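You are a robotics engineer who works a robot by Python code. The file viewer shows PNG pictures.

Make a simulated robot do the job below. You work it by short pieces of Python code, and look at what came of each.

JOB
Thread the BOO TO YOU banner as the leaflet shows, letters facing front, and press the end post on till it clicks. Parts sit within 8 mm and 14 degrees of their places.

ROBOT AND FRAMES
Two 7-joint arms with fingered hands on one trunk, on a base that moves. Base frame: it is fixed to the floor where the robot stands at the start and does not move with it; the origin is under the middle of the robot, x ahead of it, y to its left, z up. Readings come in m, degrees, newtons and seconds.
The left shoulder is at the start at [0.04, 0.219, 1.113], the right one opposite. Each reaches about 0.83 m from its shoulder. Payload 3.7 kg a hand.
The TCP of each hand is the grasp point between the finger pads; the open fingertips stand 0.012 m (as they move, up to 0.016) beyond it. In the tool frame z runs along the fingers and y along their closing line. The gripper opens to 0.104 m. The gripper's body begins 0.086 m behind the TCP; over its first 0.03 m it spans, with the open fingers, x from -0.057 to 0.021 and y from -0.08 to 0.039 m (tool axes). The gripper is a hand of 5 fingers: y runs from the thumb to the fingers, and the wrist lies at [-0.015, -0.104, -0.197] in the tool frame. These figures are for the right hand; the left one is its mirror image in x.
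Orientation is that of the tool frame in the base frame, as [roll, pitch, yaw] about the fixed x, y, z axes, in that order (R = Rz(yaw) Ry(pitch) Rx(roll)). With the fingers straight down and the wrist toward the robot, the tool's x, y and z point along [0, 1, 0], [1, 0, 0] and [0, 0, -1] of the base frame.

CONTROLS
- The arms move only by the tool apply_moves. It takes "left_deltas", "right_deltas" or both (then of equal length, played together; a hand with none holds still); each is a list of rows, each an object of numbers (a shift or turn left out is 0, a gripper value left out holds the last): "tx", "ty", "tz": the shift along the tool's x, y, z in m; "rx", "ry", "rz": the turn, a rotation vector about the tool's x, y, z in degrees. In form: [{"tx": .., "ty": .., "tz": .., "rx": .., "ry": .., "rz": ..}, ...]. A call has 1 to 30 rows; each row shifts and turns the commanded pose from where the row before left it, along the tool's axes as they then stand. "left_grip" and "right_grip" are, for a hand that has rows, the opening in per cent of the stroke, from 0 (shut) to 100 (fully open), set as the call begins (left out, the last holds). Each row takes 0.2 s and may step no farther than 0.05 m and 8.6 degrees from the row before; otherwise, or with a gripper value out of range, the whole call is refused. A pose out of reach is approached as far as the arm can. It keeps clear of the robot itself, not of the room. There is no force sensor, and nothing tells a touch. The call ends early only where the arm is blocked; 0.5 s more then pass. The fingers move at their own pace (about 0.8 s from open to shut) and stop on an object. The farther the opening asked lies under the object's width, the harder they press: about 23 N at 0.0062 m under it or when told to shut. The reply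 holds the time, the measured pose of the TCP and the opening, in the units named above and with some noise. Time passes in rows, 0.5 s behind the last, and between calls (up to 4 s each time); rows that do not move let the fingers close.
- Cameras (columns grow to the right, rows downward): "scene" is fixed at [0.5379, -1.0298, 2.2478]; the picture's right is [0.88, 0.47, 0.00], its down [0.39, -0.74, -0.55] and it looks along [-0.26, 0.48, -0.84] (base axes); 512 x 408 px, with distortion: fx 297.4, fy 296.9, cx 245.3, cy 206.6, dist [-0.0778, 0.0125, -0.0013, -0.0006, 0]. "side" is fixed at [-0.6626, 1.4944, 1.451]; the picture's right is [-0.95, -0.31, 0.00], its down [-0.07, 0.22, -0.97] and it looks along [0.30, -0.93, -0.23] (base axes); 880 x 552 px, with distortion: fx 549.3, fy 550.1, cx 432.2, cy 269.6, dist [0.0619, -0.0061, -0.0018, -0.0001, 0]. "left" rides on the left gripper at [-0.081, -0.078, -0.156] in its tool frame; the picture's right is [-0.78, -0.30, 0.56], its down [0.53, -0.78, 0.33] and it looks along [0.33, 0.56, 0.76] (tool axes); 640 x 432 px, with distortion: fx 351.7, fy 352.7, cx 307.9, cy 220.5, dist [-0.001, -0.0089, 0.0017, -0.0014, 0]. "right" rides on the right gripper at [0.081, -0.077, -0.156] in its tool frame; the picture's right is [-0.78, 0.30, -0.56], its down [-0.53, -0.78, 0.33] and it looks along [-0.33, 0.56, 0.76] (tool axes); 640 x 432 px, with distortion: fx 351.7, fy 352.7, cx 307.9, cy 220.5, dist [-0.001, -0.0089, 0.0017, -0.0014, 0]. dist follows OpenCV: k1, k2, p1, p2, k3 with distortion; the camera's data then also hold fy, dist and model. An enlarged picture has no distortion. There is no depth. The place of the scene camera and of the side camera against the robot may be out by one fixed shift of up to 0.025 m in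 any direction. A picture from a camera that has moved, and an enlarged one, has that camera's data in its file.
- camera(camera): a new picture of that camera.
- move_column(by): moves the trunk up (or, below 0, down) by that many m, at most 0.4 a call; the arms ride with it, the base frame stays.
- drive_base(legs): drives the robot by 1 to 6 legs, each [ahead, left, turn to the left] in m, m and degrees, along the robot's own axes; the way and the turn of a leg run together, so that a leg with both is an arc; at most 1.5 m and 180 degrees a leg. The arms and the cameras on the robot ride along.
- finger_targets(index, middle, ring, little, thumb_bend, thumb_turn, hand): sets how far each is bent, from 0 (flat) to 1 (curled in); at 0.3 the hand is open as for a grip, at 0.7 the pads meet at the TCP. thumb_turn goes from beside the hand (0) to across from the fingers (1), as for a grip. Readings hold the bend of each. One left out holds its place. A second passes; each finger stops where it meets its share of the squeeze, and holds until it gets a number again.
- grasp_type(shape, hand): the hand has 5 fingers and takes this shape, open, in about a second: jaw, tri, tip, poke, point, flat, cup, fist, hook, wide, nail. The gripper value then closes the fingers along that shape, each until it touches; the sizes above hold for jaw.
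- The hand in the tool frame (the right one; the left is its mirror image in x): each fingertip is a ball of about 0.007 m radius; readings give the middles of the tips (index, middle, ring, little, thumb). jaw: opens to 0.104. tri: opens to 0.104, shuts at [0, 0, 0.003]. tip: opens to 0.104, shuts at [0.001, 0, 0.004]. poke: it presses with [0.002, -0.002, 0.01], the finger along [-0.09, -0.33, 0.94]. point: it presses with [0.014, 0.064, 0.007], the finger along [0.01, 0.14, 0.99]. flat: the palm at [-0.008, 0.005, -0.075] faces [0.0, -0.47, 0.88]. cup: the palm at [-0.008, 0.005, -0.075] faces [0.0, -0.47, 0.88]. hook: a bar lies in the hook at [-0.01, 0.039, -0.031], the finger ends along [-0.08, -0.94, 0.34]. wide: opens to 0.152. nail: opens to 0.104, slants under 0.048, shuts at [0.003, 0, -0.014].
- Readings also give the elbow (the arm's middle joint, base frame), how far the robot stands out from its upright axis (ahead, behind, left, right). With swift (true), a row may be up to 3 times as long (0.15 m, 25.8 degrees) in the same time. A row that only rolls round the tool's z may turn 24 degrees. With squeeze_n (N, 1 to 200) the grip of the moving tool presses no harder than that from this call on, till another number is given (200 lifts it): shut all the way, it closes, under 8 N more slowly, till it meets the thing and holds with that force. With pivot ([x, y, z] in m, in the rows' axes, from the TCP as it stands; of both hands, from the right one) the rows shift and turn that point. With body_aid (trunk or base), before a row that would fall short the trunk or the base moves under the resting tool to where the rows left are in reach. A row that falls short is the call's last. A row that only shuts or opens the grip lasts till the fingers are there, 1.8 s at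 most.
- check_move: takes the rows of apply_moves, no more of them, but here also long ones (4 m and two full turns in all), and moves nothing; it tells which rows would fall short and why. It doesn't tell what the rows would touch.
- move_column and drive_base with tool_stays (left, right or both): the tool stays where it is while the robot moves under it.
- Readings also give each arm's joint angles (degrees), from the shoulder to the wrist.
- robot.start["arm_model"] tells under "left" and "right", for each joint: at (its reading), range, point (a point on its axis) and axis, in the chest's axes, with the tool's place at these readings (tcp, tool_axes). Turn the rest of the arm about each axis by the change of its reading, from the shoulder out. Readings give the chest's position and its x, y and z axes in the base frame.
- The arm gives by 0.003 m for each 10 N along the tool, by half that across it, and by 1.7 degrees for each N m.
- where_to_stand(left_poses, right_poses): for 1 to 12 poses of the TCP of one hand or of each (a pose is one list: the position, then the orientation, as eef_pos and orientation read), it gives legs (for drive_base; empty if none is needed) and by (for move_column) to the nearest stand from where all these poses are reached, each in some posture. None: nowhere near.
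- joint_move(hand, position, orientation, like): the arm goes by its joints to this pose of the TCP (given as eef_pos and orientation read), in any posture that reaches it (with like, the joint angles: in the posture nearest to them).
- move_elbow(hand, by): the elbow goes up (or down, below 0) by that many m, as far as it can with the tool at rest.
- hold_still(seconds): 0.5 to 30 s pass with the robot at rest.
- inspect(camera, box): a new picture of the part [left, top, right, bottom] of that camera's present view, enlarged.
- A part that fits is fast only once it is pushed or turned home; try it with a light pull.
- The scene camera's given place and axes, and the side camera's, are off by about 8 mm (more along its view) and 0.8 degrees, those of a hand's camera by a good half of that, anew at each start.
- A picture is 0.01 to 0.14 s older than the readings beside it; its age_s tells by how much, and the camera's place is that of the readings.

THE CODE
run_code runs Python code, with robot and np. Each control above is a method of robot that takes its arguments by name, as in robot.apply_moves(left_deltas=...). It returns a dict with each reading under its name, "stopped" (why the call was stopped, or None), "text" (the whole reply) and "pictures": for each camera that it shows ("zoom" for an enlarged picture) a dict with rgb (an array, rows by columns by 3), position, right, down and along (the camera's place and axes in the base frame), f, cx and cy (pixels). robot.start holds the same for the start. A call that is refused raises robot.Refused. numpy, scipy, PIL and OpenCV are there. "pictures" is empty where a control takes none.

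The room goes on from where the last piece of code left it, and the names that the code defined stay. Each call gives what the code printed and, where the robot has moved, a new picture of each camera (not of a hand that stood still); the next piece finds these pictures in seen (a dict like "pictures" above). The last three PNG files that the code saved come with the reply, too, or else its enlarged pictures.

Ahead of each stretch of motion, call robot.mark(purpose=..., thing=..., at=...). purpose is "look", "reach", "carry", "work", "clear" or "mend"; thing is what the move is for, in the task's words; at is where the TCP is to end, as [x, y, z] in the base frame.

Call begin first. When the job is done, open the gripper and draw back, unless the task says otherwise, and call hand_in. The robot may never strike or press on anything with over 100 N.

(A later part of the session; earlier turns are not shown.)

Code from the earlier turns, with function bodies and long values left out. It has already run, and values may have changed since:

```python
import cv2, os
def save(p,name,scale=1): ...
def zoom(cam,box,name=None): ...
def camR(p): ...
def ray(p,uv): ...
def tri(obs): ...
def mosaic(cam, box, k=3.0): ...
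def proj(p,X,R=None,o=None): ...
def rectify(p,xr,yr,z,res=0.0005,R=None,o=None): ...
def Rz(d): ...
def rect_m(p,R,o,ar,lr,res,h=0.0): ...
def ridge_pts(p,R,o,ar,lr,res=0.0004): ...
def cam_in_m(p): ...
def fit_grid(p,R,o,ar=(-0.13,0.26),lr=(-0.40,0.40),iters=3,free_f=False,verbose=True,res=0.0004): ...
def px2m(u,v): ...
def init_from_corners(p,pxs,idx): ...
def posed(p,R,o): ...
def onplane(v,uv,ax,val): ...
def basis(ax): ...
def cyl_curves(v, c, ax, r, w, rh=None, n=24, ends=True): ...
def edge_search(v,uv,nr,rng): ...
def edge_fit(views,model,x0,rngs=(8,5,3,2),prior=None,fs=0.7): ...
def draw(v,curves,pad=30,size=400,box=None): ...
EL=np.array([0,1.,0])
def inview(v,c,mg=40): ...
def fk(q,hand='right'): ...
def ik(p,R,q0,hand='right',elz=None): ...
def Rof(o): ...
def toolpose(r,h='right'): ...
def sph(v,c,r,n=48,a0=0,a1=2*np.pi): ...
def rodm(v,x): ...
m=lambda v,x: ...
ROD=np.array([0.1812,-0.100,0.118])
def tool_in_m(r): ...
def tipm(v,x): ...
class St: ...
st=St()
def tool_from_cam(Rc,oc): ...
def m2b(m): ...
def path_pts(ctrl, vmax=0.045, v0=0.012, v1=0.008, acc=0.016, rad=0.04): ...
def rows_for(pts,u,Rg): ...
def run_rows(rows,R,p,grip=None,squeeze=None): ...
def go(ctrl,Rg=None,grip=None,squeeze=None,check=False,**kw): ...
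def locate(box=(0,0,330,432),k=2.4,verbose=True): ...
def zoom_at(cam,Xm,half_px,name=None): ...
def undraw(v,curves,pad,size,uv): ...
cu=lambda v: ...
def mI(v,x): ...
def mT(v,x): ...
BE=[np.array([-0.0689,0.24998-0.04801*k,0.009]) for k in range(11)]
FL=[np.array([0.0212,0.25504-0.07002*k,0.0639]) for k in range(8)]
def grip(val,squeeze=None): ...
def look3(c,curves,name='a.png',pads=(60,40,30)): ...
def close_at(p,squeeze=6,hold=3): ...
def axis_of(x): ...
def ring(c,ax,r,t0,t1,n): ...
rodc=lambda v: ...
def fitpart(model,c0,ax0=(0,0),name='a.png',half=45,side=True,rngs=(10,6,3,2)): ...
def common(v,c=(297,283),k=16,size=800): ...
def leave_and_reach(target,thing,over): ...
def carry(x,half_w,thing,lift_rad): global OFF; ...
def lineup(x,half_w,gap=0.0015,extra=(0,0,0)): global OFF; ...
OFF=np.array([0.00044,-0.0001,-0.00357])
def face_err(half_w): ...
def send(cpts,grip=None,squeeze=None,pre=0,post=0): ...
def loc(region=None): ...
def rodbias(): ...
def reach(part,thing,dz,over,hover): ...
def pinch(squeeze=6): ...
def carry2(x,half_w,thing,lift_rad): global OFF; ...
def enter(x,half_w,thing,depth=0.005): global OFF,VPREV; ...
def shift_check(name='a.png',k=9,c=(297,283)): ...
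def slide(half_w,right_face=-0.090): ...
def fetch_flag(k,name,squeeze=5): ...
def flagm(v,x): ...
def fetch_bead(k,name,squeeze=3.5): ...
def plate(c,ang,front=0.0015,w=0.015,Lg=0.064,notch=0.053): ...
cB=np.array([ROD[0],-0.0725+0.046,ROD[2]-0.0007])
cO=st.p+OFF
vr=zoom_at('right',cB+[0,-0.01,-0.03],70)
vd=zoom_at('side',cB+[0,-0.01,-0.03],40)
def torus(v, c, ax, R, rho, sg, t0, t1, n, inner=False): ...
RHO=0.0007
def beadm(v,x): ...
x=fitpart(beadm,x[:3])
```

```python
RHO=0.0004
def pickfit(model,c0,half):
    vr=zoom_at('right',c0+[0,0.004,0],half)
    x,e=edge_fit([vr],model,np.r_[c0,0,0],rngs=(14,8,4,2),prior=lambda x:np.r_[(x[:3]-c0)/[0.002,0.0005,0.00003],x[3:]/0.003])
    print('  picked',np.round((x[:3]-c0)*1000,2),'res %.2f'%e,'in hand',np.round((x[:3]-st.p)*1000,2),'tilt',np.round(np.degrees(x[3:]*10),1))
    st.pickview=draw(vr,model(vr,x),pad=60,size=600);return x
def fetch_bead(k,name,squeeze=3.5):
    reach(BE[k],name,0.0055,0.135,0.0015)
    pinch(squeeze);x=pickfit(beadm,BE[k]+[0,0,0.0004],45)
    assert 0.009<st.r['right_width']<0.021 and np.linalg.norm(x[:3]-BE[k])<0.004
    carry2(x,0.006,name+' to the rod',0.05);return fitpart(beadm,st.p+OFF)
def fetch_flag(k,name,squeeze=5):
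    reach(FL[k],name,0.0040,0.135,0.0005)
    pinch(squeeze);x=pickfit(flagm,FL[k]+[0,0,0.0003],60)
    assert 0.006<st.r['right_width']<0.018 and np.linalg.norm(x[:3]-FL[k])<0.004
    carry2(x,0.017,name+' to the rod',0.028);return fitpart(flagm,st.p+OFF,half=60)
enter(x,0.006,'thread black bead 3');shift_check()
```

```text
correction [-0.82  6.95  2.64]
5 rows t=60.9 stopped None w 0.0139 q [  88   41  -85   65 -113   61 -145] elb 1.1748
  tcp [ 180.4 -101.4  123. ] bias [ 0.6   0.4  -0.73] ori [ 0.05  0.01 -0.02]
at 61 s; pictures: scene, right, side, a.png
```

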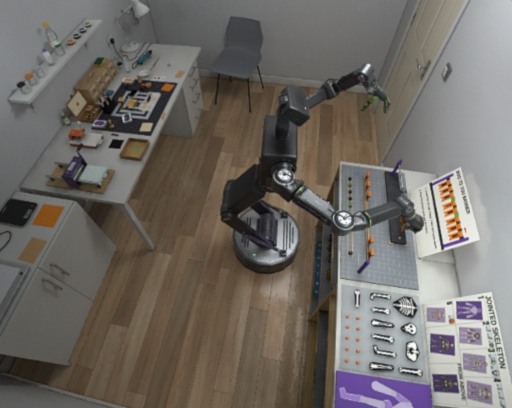

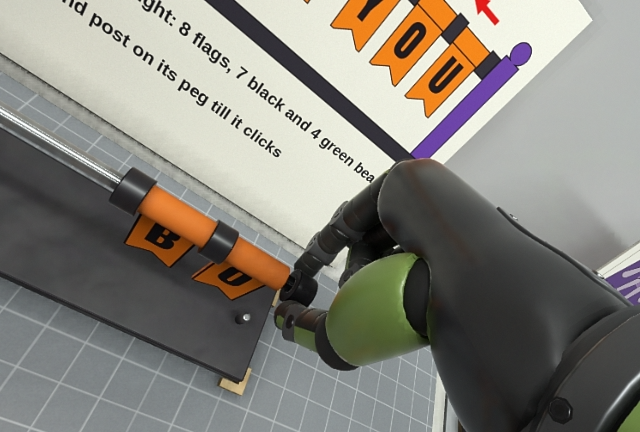

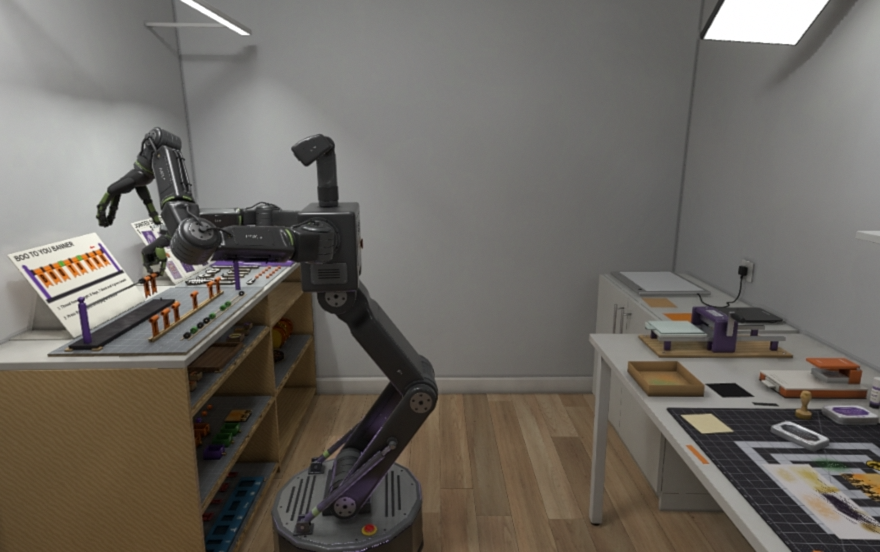

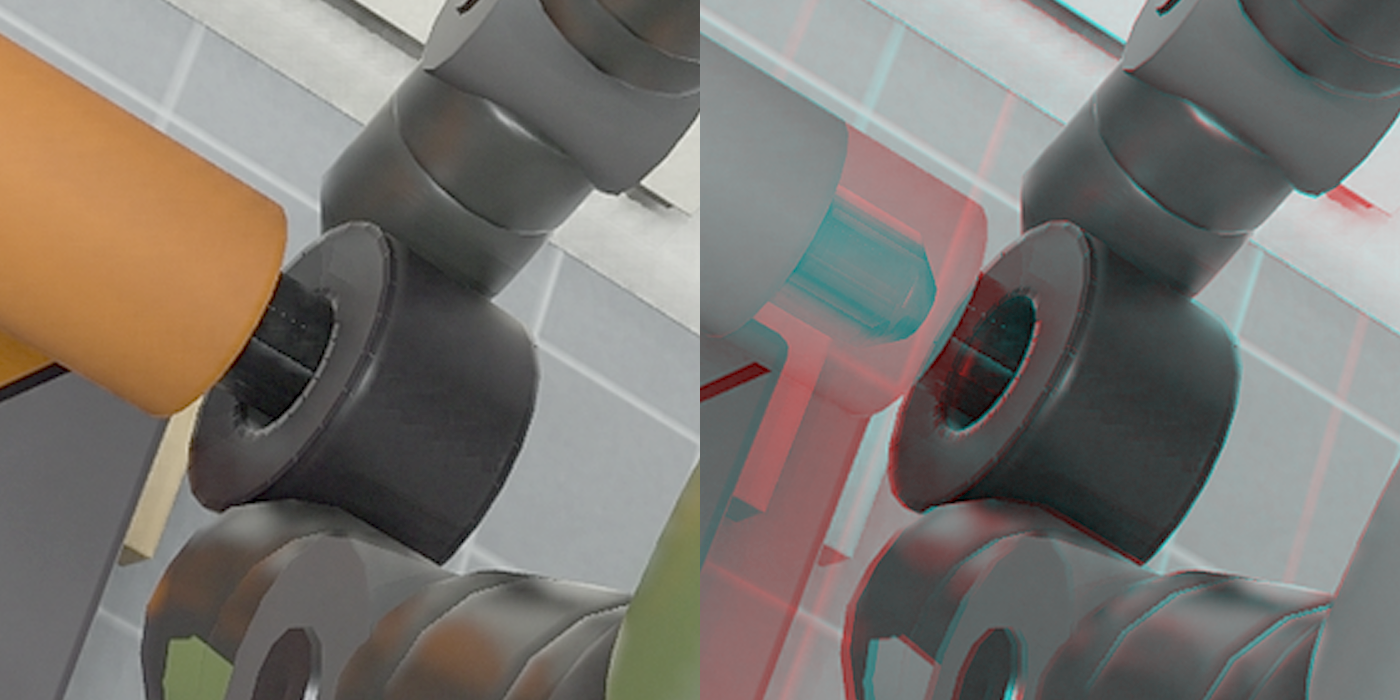

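```python
def slip(model,name=None):
    # how far the held part's trailing rim has moved along the rod from where it should be
    c=st.p+OFF;v=zoom_at('right',c+[0,0.0,0],55);best=[]
    fl=cv2.GaussianBlur(np.sqrt(v['rgb'].astype(np.float32)+4)*16,(0,0),1.2)
    for dl in np.arange(-0.007,0.0041,0.0001):
        uv=proj(v,model(v,np.r_[c+[0,dl,0],0,0])[2]);tg=np.gradient(uv,axis=0);tg/=np.linalg.norm(tg,axis=1,keepdims=True);nr=np.stack([-tg[:,1],tg[:,0]],1)
        S=[cv2.remap(fl,*(np.float32(uv+s*nr).T[:,None,:]),cv2.INTER_LINEAR)[0] for s in(-3,3)]
        best.append((np.percentile(np.linalg.norm(S[0]-S[1],axis=1),50),dl))
    g,dl=max(best);print('  slip %.1f mm (edge %.0f)'%(dl*1000,g))
    st.chk.append(common(v,k=5,size=450));return dl
st.chk=[]
def flush(name='c.png'):
    if st.chk: save(np.hstack(st.chk),name)
    st.chk=[]
assert abs(slip(beadm))<0.0016
slide(0.006);assert abs(slip(beadm))<0.002
flush()
x=fetch_flag(7,'second O flag')
```

```text
slip -0.1 mm (edge 176)
4 rows t=62.0 stopped None w 0.0139 q [  88   39  -85   65 -114   62 -143] elb 1.1778
  tcp [181.3 -83.  123.4] bias [ 1.26  1.52 -0.42] ori [0.02 0.05 0.01]
  slip 0.1 mm (edge 133)
13 rows t=66.4 stopped None w 0.0322 q [  79   78  -86  102 -115   52 -142] elb 1.168
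  tcp [  20.6 -234.8   67.2] bias [ 0.34  1.63 -0.83] ori [ 0.13  0.02 -0.02]
4 rows t=68.3 stopped None w 0.007 q [  79   78  -86  102 -115   53 -142] elb 1.168
  tcp [  20.8 -235.2   68.4] bias [0.45 1.32 0.01] ori [ 0.12 -0.02 -0.01]
  picked [-0.96 -0.3   0.  ] res 0.16 in hand [-0.58 -0.16 -4.22] tilt [-0.8 -0.1]
10 rows t=71.0 stopped None w 0.0048 q [  89   42  -86   64 -111   60 -148] elb 1.1779
  tcp [ 181.6 -121.7  122.8] bias [0.71 2.11 0.49] ori [0.07 0.04 0.02]
part [ 181.2  -121.94  118.22] res 0.19 in hand [-0.41 -0.23 -4.63] tilt [-1.48 -0.46] off rod a,h [-0.    0.22]
at 71 s; pictures: scene, right, side, c.png, a.png
```

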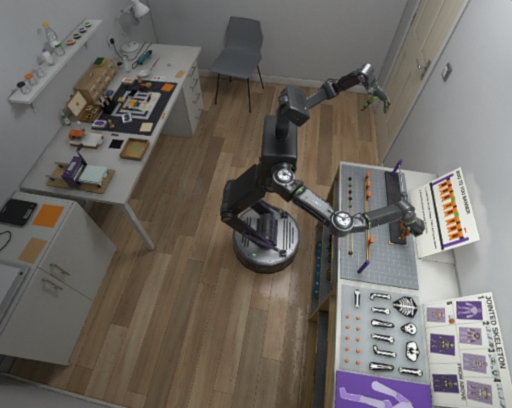

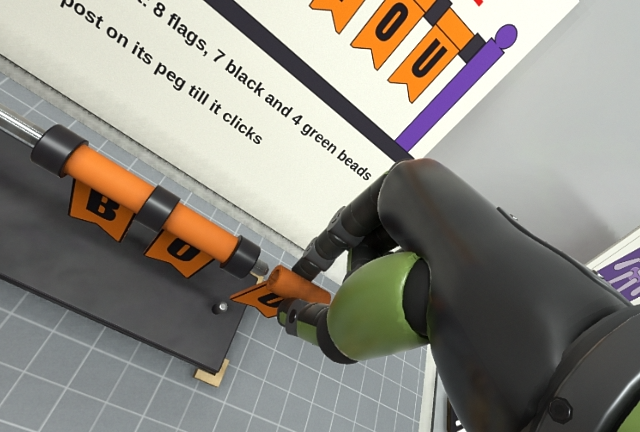

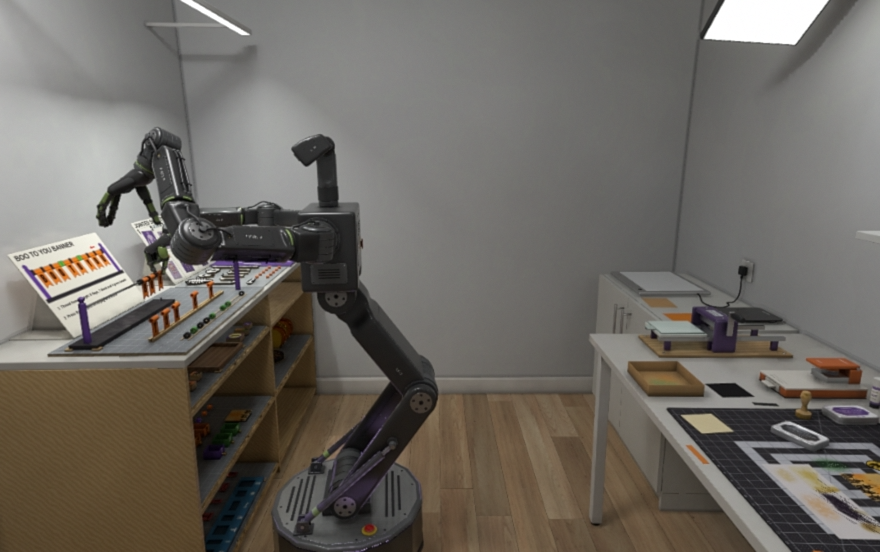

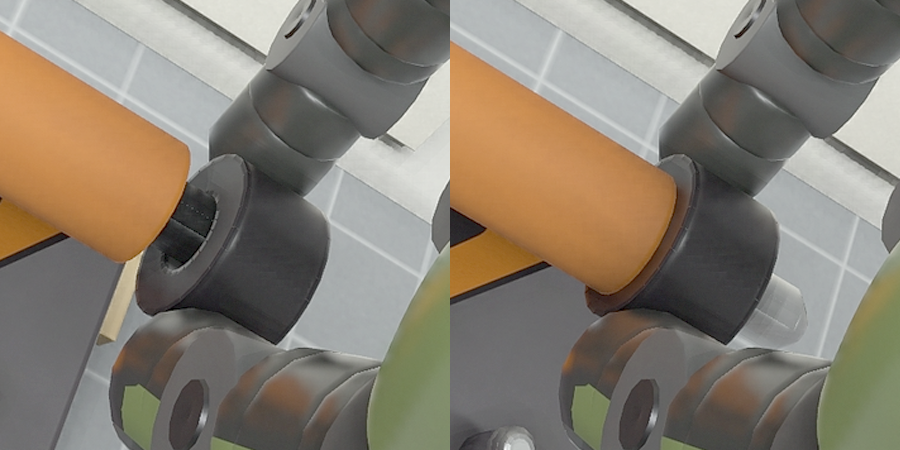

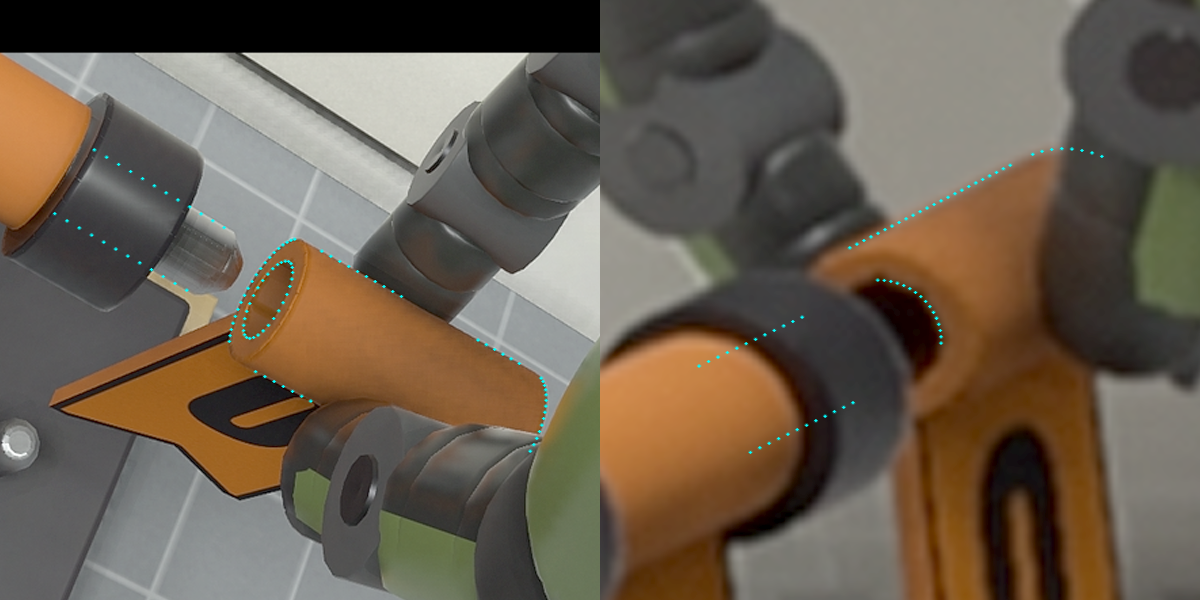

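```python
def thread(x,model,half_w,name,right_face=-0.090):
    try:
        enter(x,half_w,'thread '+name,0.006 if half_w>0.01 else 0.005)
        assert abs(slip(model))<0.0015,'slipped at entry'
        slide(half_w,right_face)
        assert abs(slip(model))<0.002,'slipped in slide'
    finally: flush()
print(st.r['right_fingertips'],st.r['right_bend'])
thread(x,flagm,0.017,'second O flag')
x=fetch_bead(7,'green bead 1')
```

```text
[[0.0009, 0.0108, 0.0048], [-0.009, -0.0019, -0.0573], [-0.0249, -0.0061, -0.0641], [-0.0371, -0.0059, -0.0684], [-0.0005, -0.0129, 0.0044]] [0.66, 1.0, 1.0, 1.0, 0.67, 1.0]
  correction [0.24 5.41 0.13]
5 rows t=73.1 stopped None w 0.0054 q [  89   41  -86   65 -111   60 -147] elb 1.1809
  tcp [ 181.1 -111.4  122.8] bias [-0.04  0.99  0.34] ori [ 0.06  0.01 -0.01]
  slip 0.0 mm (edge 111)
6 rows t=74.6 stopped None w 0.0054 q [  89   38  -87   66 -114   62 -142] elb 1.1796
  tcp [180.9 -72.7 123. ] bias [-0.29  1.06  0.47] ori [ 0.02  0.03 -0.02]
  slip 0.0 mm (edge 109)
14 rows t=78.6 stopped None w 0.0349 q [  75   69  -95  128 -144   66 -102] elb 1.1493
  tcp [-69.5 -86.   15.9] bias [ 0.34  1.19 -0.17] ori [ 0.11  0.05 -0.01]
4 rows t=79.9 stopped None w 0.019 q [  75   69  -95  128 -144   66 -102] elb 1.1473
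  tcp [-69.4 -86.4  14.9] bias [0.25 0.88 0.24] ori [0.09 0.01 0.  ]
  picked [0.55 0.04 0.  ] res 0.52 in hand [ 1.05  0.38 -5.51] tilt [-0.  -0.2]
13 rows t=83.3 stopped None w 0.017 q [  88   42  -85   65 -112   60 -147] elb 1.1824
  tcp [ 180.4 -112.9  123.8] bias [1.03 0.66 0.29] ori [ 0.07  0.04 -0.01]
part [ 181.56 -112.31  118.57] res 0.32 in hand [ 1.13  0.58 -5.23] tilt [0.13 0.03] off rod a,h [0.36 0.57]
at 83 s; pictures: scene, right, side, c.png, a.png
```

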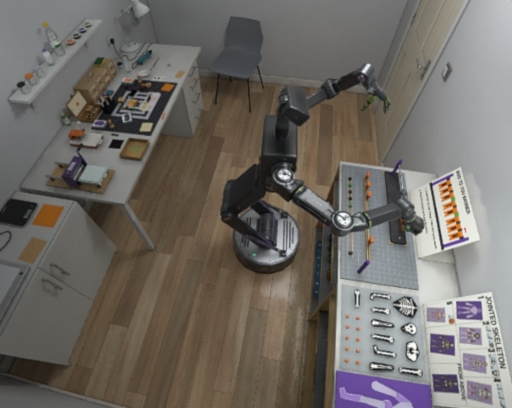

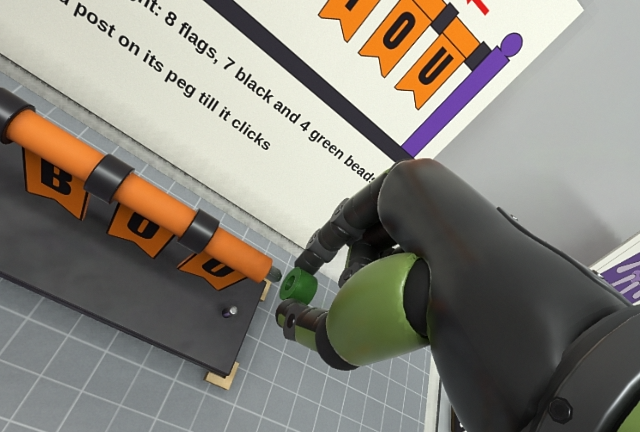

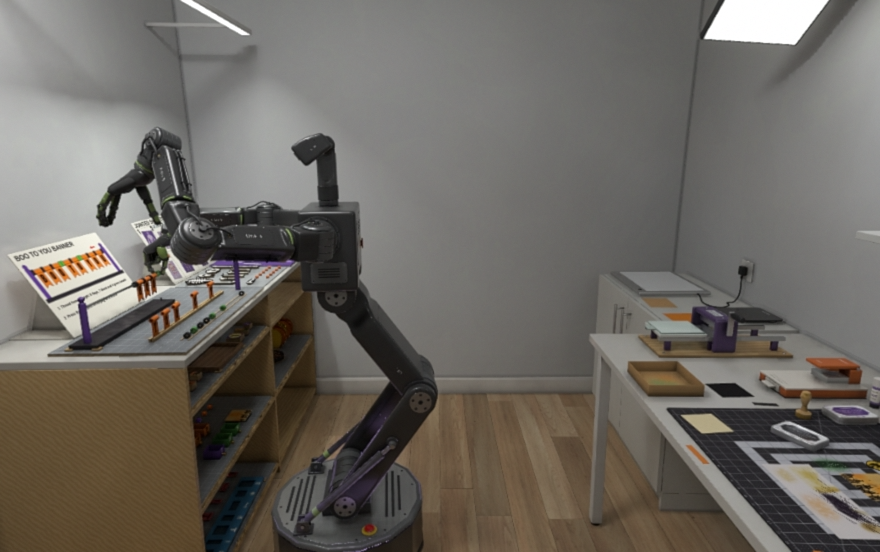

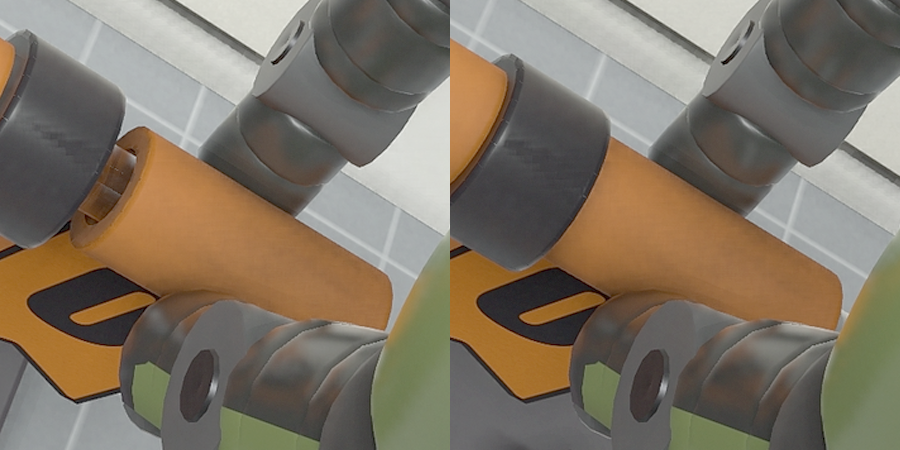

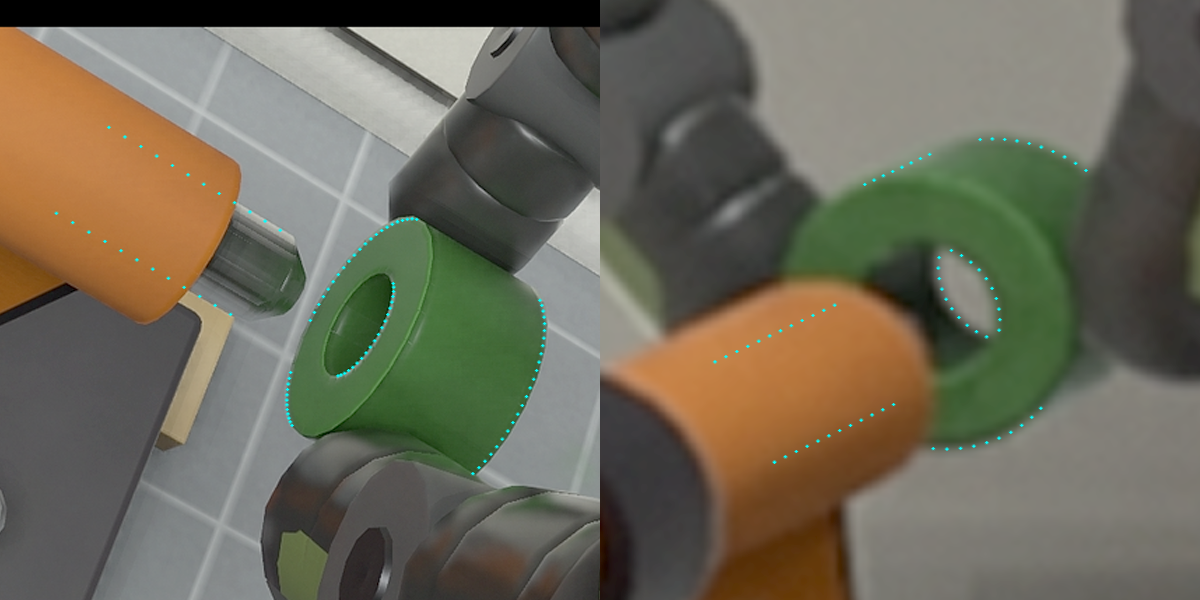

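```python
thread(x,beadm,0.006,'green bead 1')
x=fetch_bead(6,'green bead 2')
```

```text
correction [-0.24  6.12 -0.47]
5 rows t=84.5 stopped None w 0.017 q [  88   41  -86   66 -113   61 -145] elb 1.179
  tcp [ 179.9 -102.2  123.7] bias [0.7  0.23 0.69] ori [0.05 0.05 0.  ]
  slip -0.2 mm (edge 112)
4 rows t=85.8 stopped None w 0.016 q [  89   39  -86   66 -114   61 -143] elb 1.1807
  tcp [180.1 -84.1 123. ] bias [0.8  1.11 0.14] ori [0.01 0.04 0.01]
  slip 0.0 mm (edge 98)
14 rows t=89.8 stopped None w 0.033 q [  79   60  -98  129 -144   73  -95] elb 1.1415
  tcp [-70.3 -37.1  16.1] bias [-0.62  2.19 -0.1 ] ori [ 0.06  0.04 -0.01]
4 rows t=91.0 stopped None w 0.0169 q [  78   60  -99  128 -144   72  -95] elb 1.1427
  tcp [-69.6 -37.9  14.4] bias [-0.62  2.01 -0.17] ori [ 0.07 -0.   -0.  ]
  picked [0.19 0.04 0.  ] res 0.45 in hand [ 0.88 -0.09 -4.99] tilt [-0.1 -0.4]
14 rows t=94.2 stopped None w 0.0139 q [  90   42  -89   65 -110   60 -146] elb 1.1866
  tcp [ 179.6 -113.4  124.1] bias [ 0.01 -0.5   1.26] ori [ 0.05  0.03 -0.01]
part [ 180.3  -113.3   119.05] res 0.34 in hand [ 0.69  0.12 -5.09] tilt [ 1.71 -0.46] off rod a,h [-0.9   1.05]
at 94 s; pictures: scene, right, side, c.png, a.png
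```

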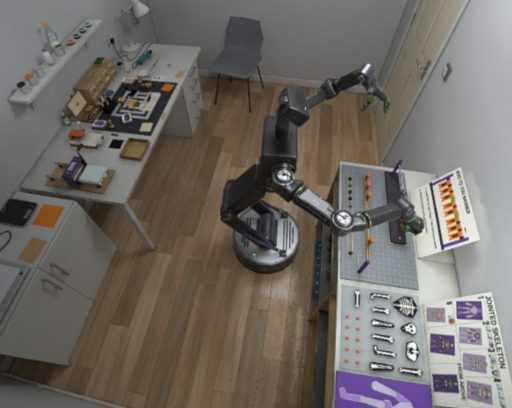

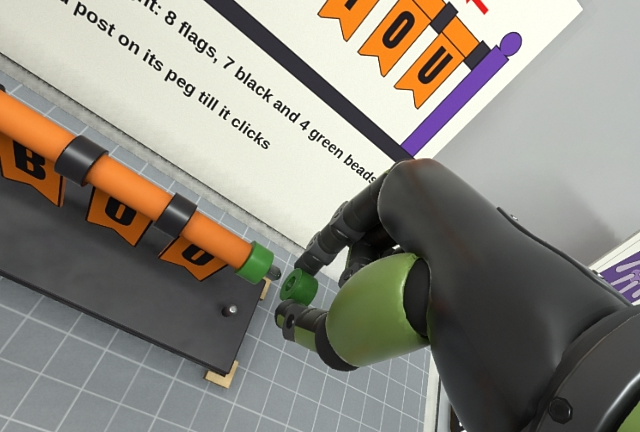

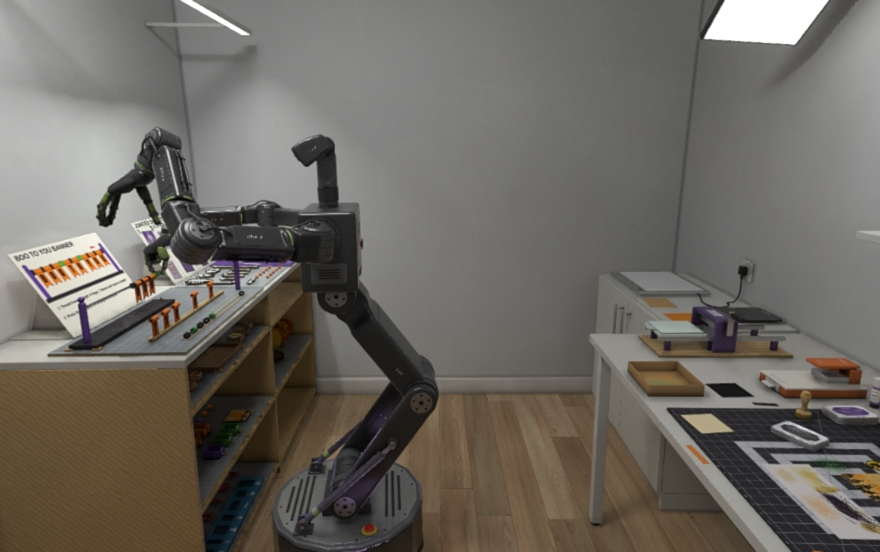

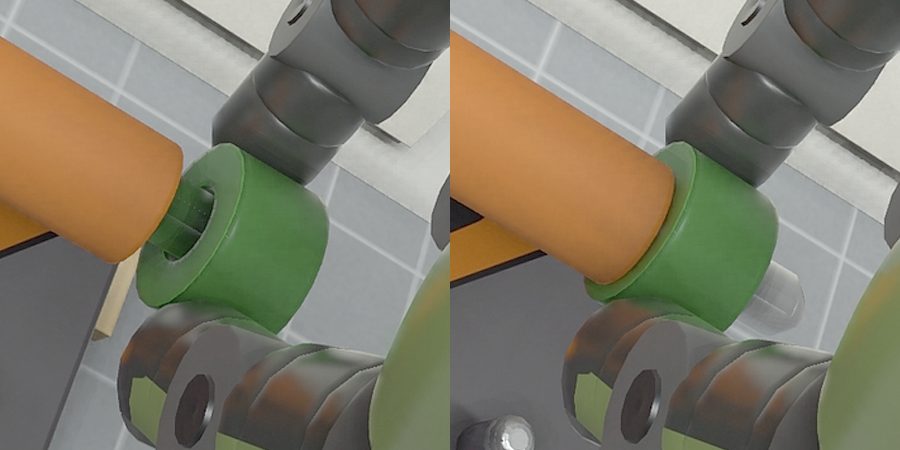

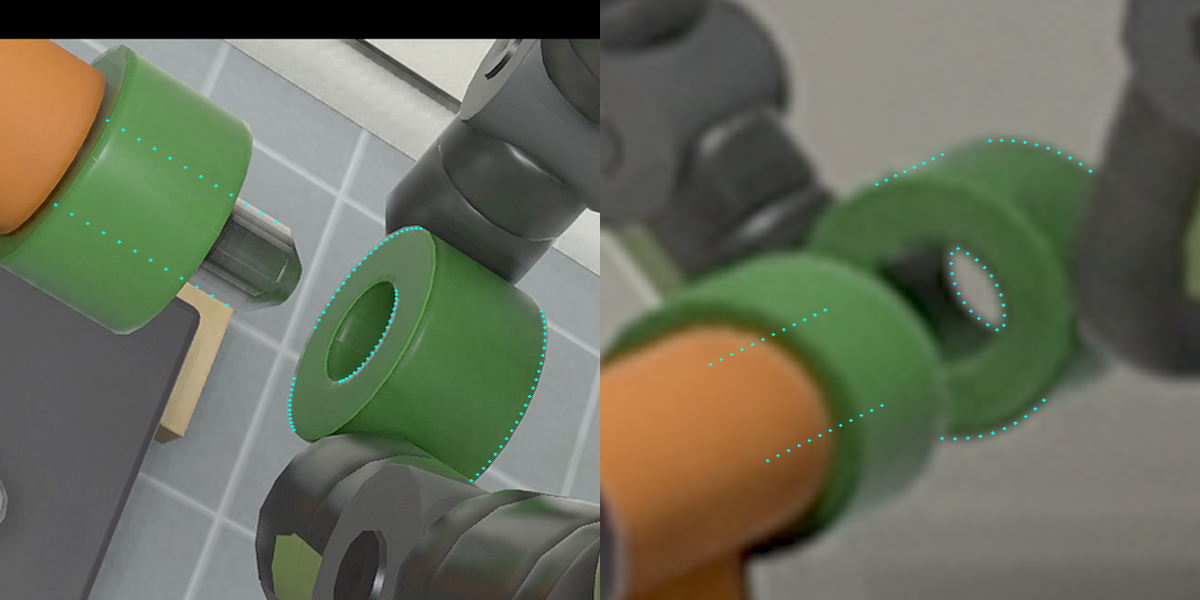

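```python
thread(x,beadm,0.006,'green bead 2')
d=FL[0]+[0,0,0.004]-st.p
c=robot.check_move(right_deltas=[dict(tz=-0.037),dict(tx=float(d[1]),ty=float(d[0]),tz=0.02),dict(tz=float(0.017-d[2]))]);print(c['text'][:200])
assert 'every row is in reach' in c['text']
x=fetch_flag(0,'flag T')
```

```text
correction [ 0.5   6.7  -0.51]
5 rows t=95.4 stopped None w 0.0139 q [  90   40  -89   65 -111   60 -145] elb 1.1871
  tcp [ 180.8 -100.3  123.1] bias [0.69 0.94 0.72] ori [0.04 0.05 0.02]
  slip -0.1 mm (edge 116)
4 rows t=96.7 stopped None w 0.0139 q [  91   39  -89   66 -112   60 -143] elb 1.187
  tcp [180.3 -84.9 123.6] bias [0.46 0.16 0.99] ori [0.01 0.03 0.01]
  slip -0.1 mm (edge 101)
every row is in reach
right fingertips at the last pose, as now bent (base frame): [[0.659, 0.247, 0.933], [0.645, 0.234, 0.991], [0.647, 0.217, 0.999], [0.65, 0.206, 1.004], [0.631, 0.239, 0.934]]
16 rows t=101.8 stopped None w 0.0307 q [  88    4  -96   81 -128   80  -92] elb 1.1718
  tcp [ 21.8 254.4  69.5] bias [0.82 0.93 1.09] ori [ 0.01 -0.01 -0.  ]
4 rows t=103.1 stopped None w 0.0064 q [  88    4  -96   81 -128   80  -92] elb 1.1703
  tcp [ 21.6 254.6  68. ] bias [1.28 0.74 0.84] ori [ 0.17 -0.   -0.07]
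  picked [-1.22  0.24  0.  ] res 0.15 in hand [-1.63  0.66 -3.77] tilt [-0.1 -1.1]
17 rows t=107.3 stopped None w 0.0055 q [  91   42  -90   64 -108   58 -148] elb 1.1852
  tcp [ 182.6 -124.1  122.4] bias [0.33 0.33 0.92] ori [0.04 0.05 0.01]
part [ 180.95 -123.36  118.5 ] res 0.18 in hand [-1.64  0.76 -3.9 ] tilt [-0.82 -0.47] off rod a,h [-0.25  0.5 ]
at 107 s; pictures: scene, right, side, c.png, a.png
```

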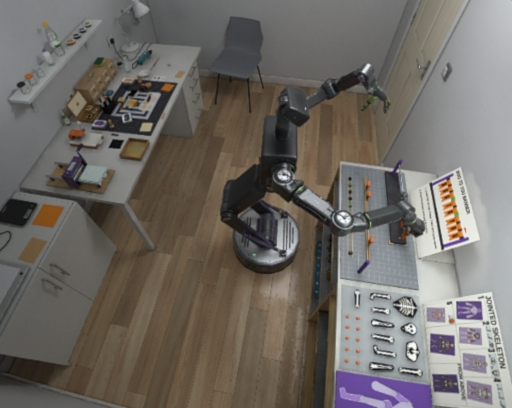

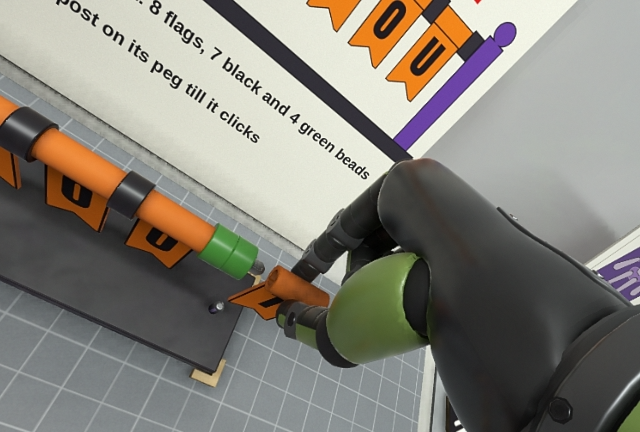

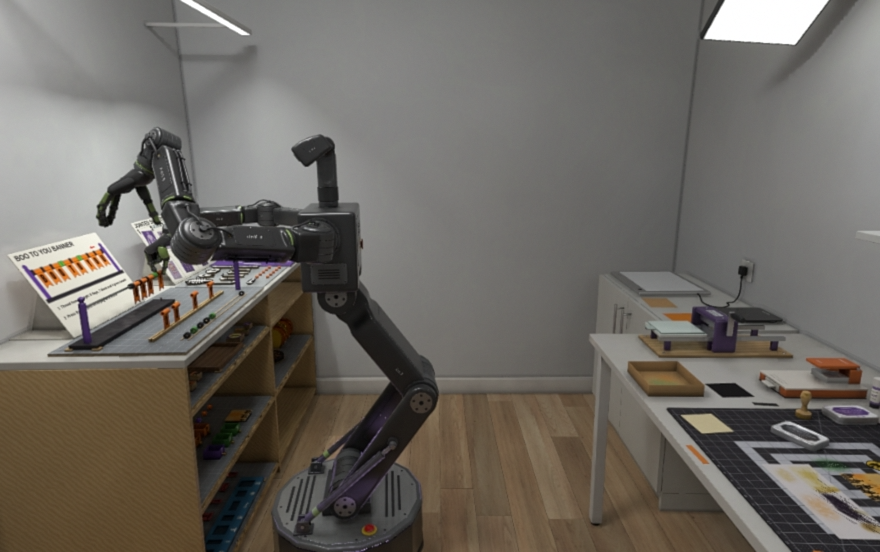

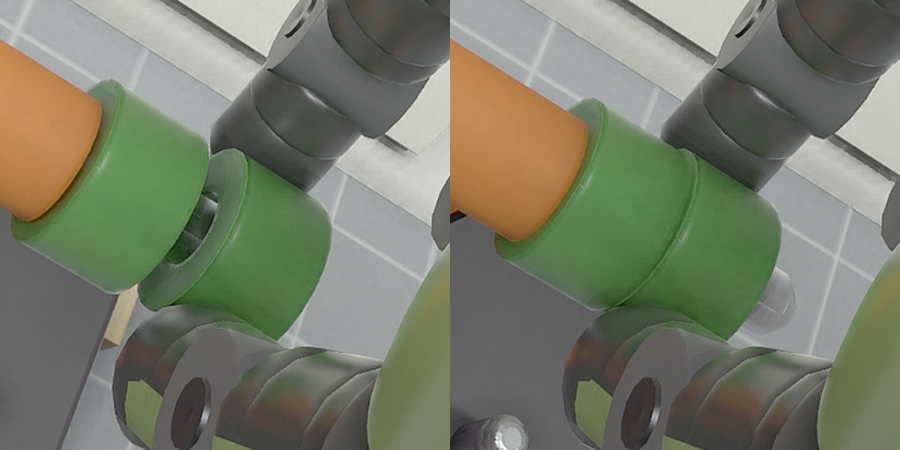

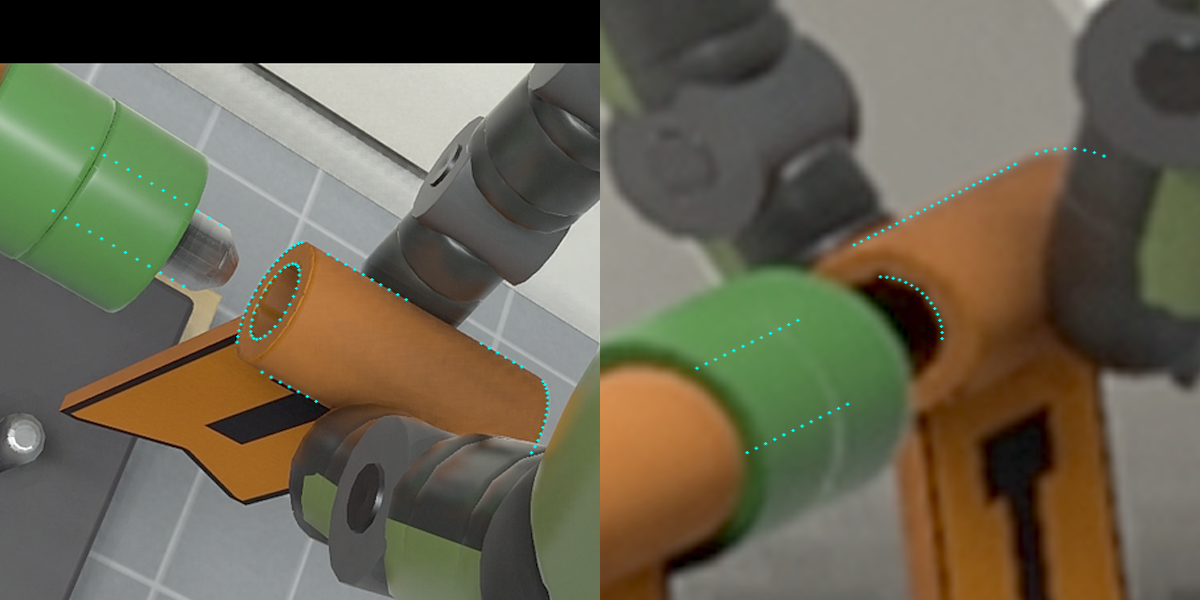

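```python
thread(x,flagm,0.017,'flag T')
x=fetch_bead(10,'black bead 4')
```

```text
correction [ 0.34  6.18 -0.18]
5 rows t=109.4 stopped None w 0.0055 q [  91   41  -90   64 -109   58 -146] elb 1.1863
  tcp [ 182.9 -111.9  122.2] bias [0.31 0.33 0.95] ori [ 0.07  0.03 -0.02]
  slip -0.2 mm (edge 109)
6 rows t=111.1 stopped None w 0.0037 q [  91   38  -91   65 -111   60 -141] elb 1.1886
  tcp [182.4 -73.9 122.1] bias [-0.06  0.41  0.95] ori [-0.02  0.05 -0.03]
  slip -0.3 mm (edge 104)
15 rows t=115.8 stopped None w 0.0325 q [  79   90  -99  118 -130   45 -128] elb 1.1789
  tcp [ -69.6 -229.8   16.8] bias [-0.08  1.83  1.23] ori [ 0.16 -0.   -0.  ]
4 rows t=117.1 stopped None w 0.0137 q [  78   90  -99  118 -131   44 -127] elb 1.1789
  tcp [ -69.2 -230.2   14.6] bias [0.24 1.57 1.12] ori [ 0.13 -0.06  0.  ]
  picked [-1.42 -0.89  0.  ] res 0.47 in hand [-1.17 -0.81 -5.18] tilt [-0.8  0.1]
13 rows t=120.8 stopped None w 0.0123 q [  93   41  -93   64 -107   58 -146] elb 1.1923
  tcp [ 181.6 -112.8  123.4] bias [-0.36 -1.01  0.9 ] ori [ 0.06  0.01 -0.01]
part [ 179.75 -113.37  118.27] res 0.28 in hand [-1.87 -0.52 -5.12] tilt [0.78 0.65] off rod a,h [-1.45  0.27]
at 121 s; pictures: scene, right, side, c.png, a.png
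```

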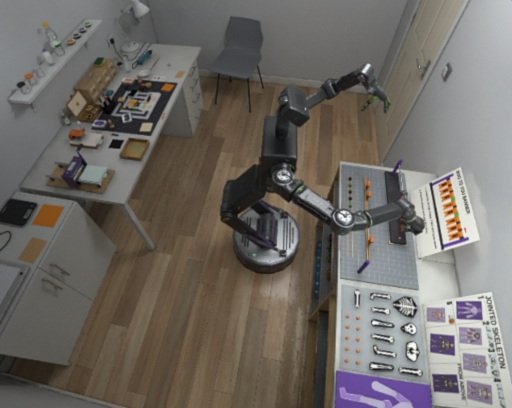

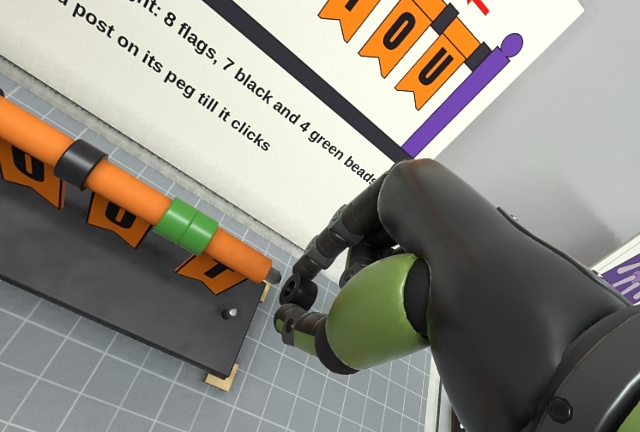

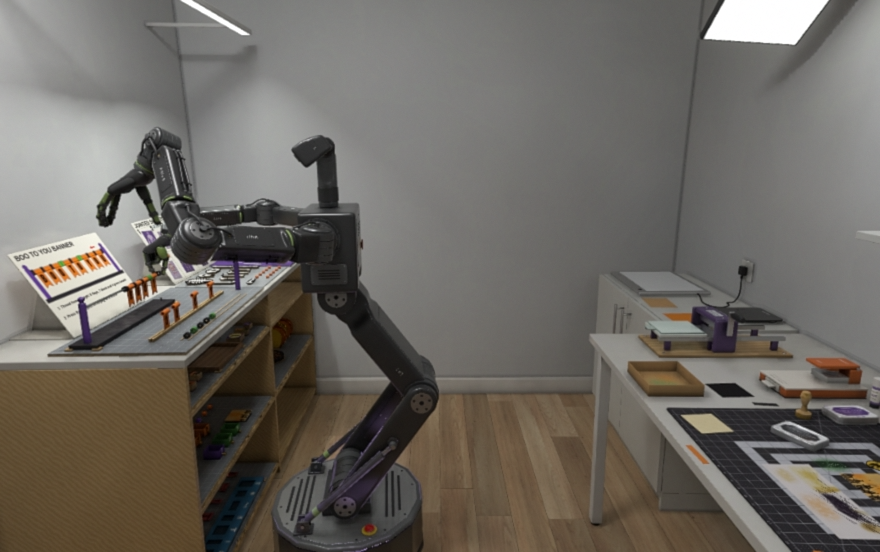

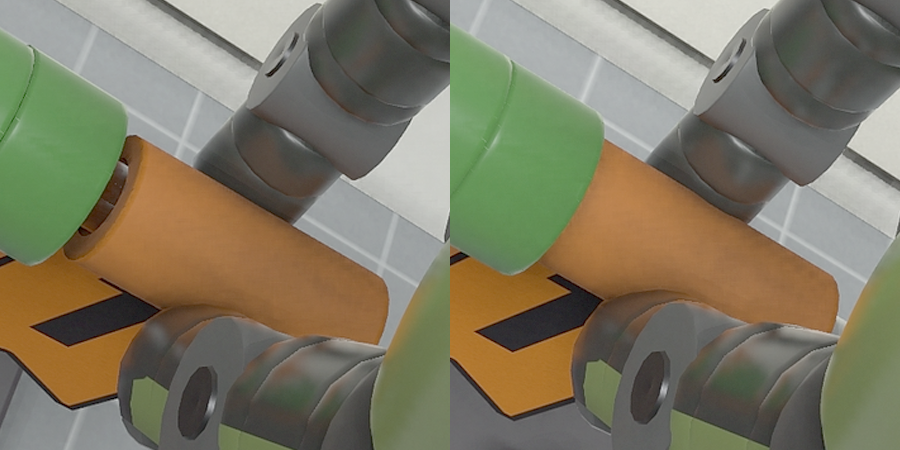

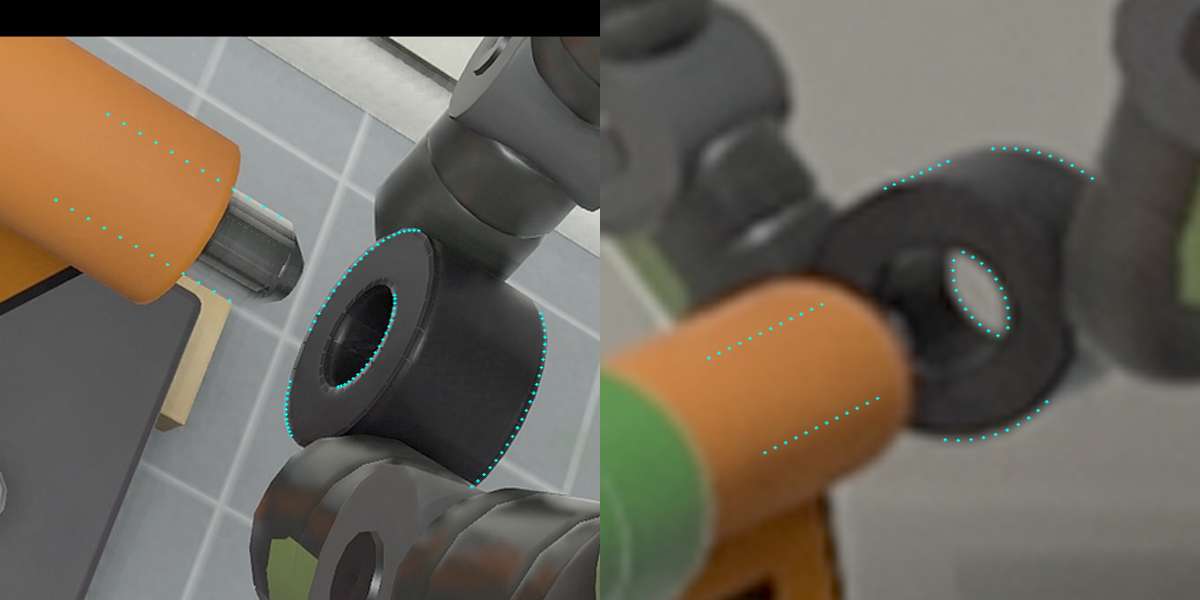

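```python
def rodbias(): return np.mean(st.B['rod'][-6:],0)
def fetch_flag(k,name,squeeze=4):
    reach(FL[k],name,0.0040,0.135,0.0005)
    pinch(squeeze);x=pickfit(flagm,FL[k]+[0,0,0.0003],60)
    assert 0.003<st.r['right_width']<0.018 and np.linalg.norm(x[:3]-FL[k])<0.004
    carry2(x,0.017,name+' to the rod',0.028);return fitpart(flagm,st.p+OFF,half=60)
thread(x,beadm,0.006,'black bead 4')
x=fetch_flag(2,'third O flag')
```

```text
correction [ 1.13  6.83 -0.32]
5 rows t=122.1 stopped None w 0.0123 q [  93   40  -93   64 -108   58 -144] elb 1.1915
  tcp [183.  -99.5 122.7] bias [-0.1   0.54  0.52] ori [0.02 0.08 0.01]
  slip -0.3 mm (edge 167)
4 rows t=123.4 stopped None w 0.0084 q [  93   38  -93   65 -109   59 -142] elb 1.193
  tcp [183.  -82.8 123.4] bias [-0.1   1.02  1.  ] ori [ 0.04  0.03 -0.02]
  slip 0.4 mm (edge 111)
14 rows t=128.0 stopped None w 0.031 q [  90   28  -99  102 -130   76  -93] elb 1.1804
  tcp [ 20.8 115.9  67.5] bias [0.54 2.16 0.22] ori [ 0.02 -0.02 -0.01]
4 rows t=129.8 stopped None w 0.0073 q [  90   28  -99  102 -130   76  -93] elb 1.1792
  tcp [ 21.4 114.6  68.2] bias [1.14 1.53 0.79] ori [ 0.02 -0.02 -0.02]
  picked [-1.67 -0.95  0.01] res 0.18 in hand [-1.88 -0.55 -4.02] tilt [-0.5  0.4]
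14 rows t=133.8 stopped None w 0.0061 q [  92   42  -92   64 -107   57 -148] elb 1.1925
  tcp [ 183.1 -122.3  121.9] bias [0.01 0.41 0.74] ori [ 0.08  0.03 -0.02]
part [ 181.24 -122.53  117.84] res 0.20 in hand [-1.85 -0.22 -4.05] tilt [-0.67 -0.11] off rod a,h [ 0.04 -0.16]
at 134 s; pictures: scene, right, side, c.png, a.png
```

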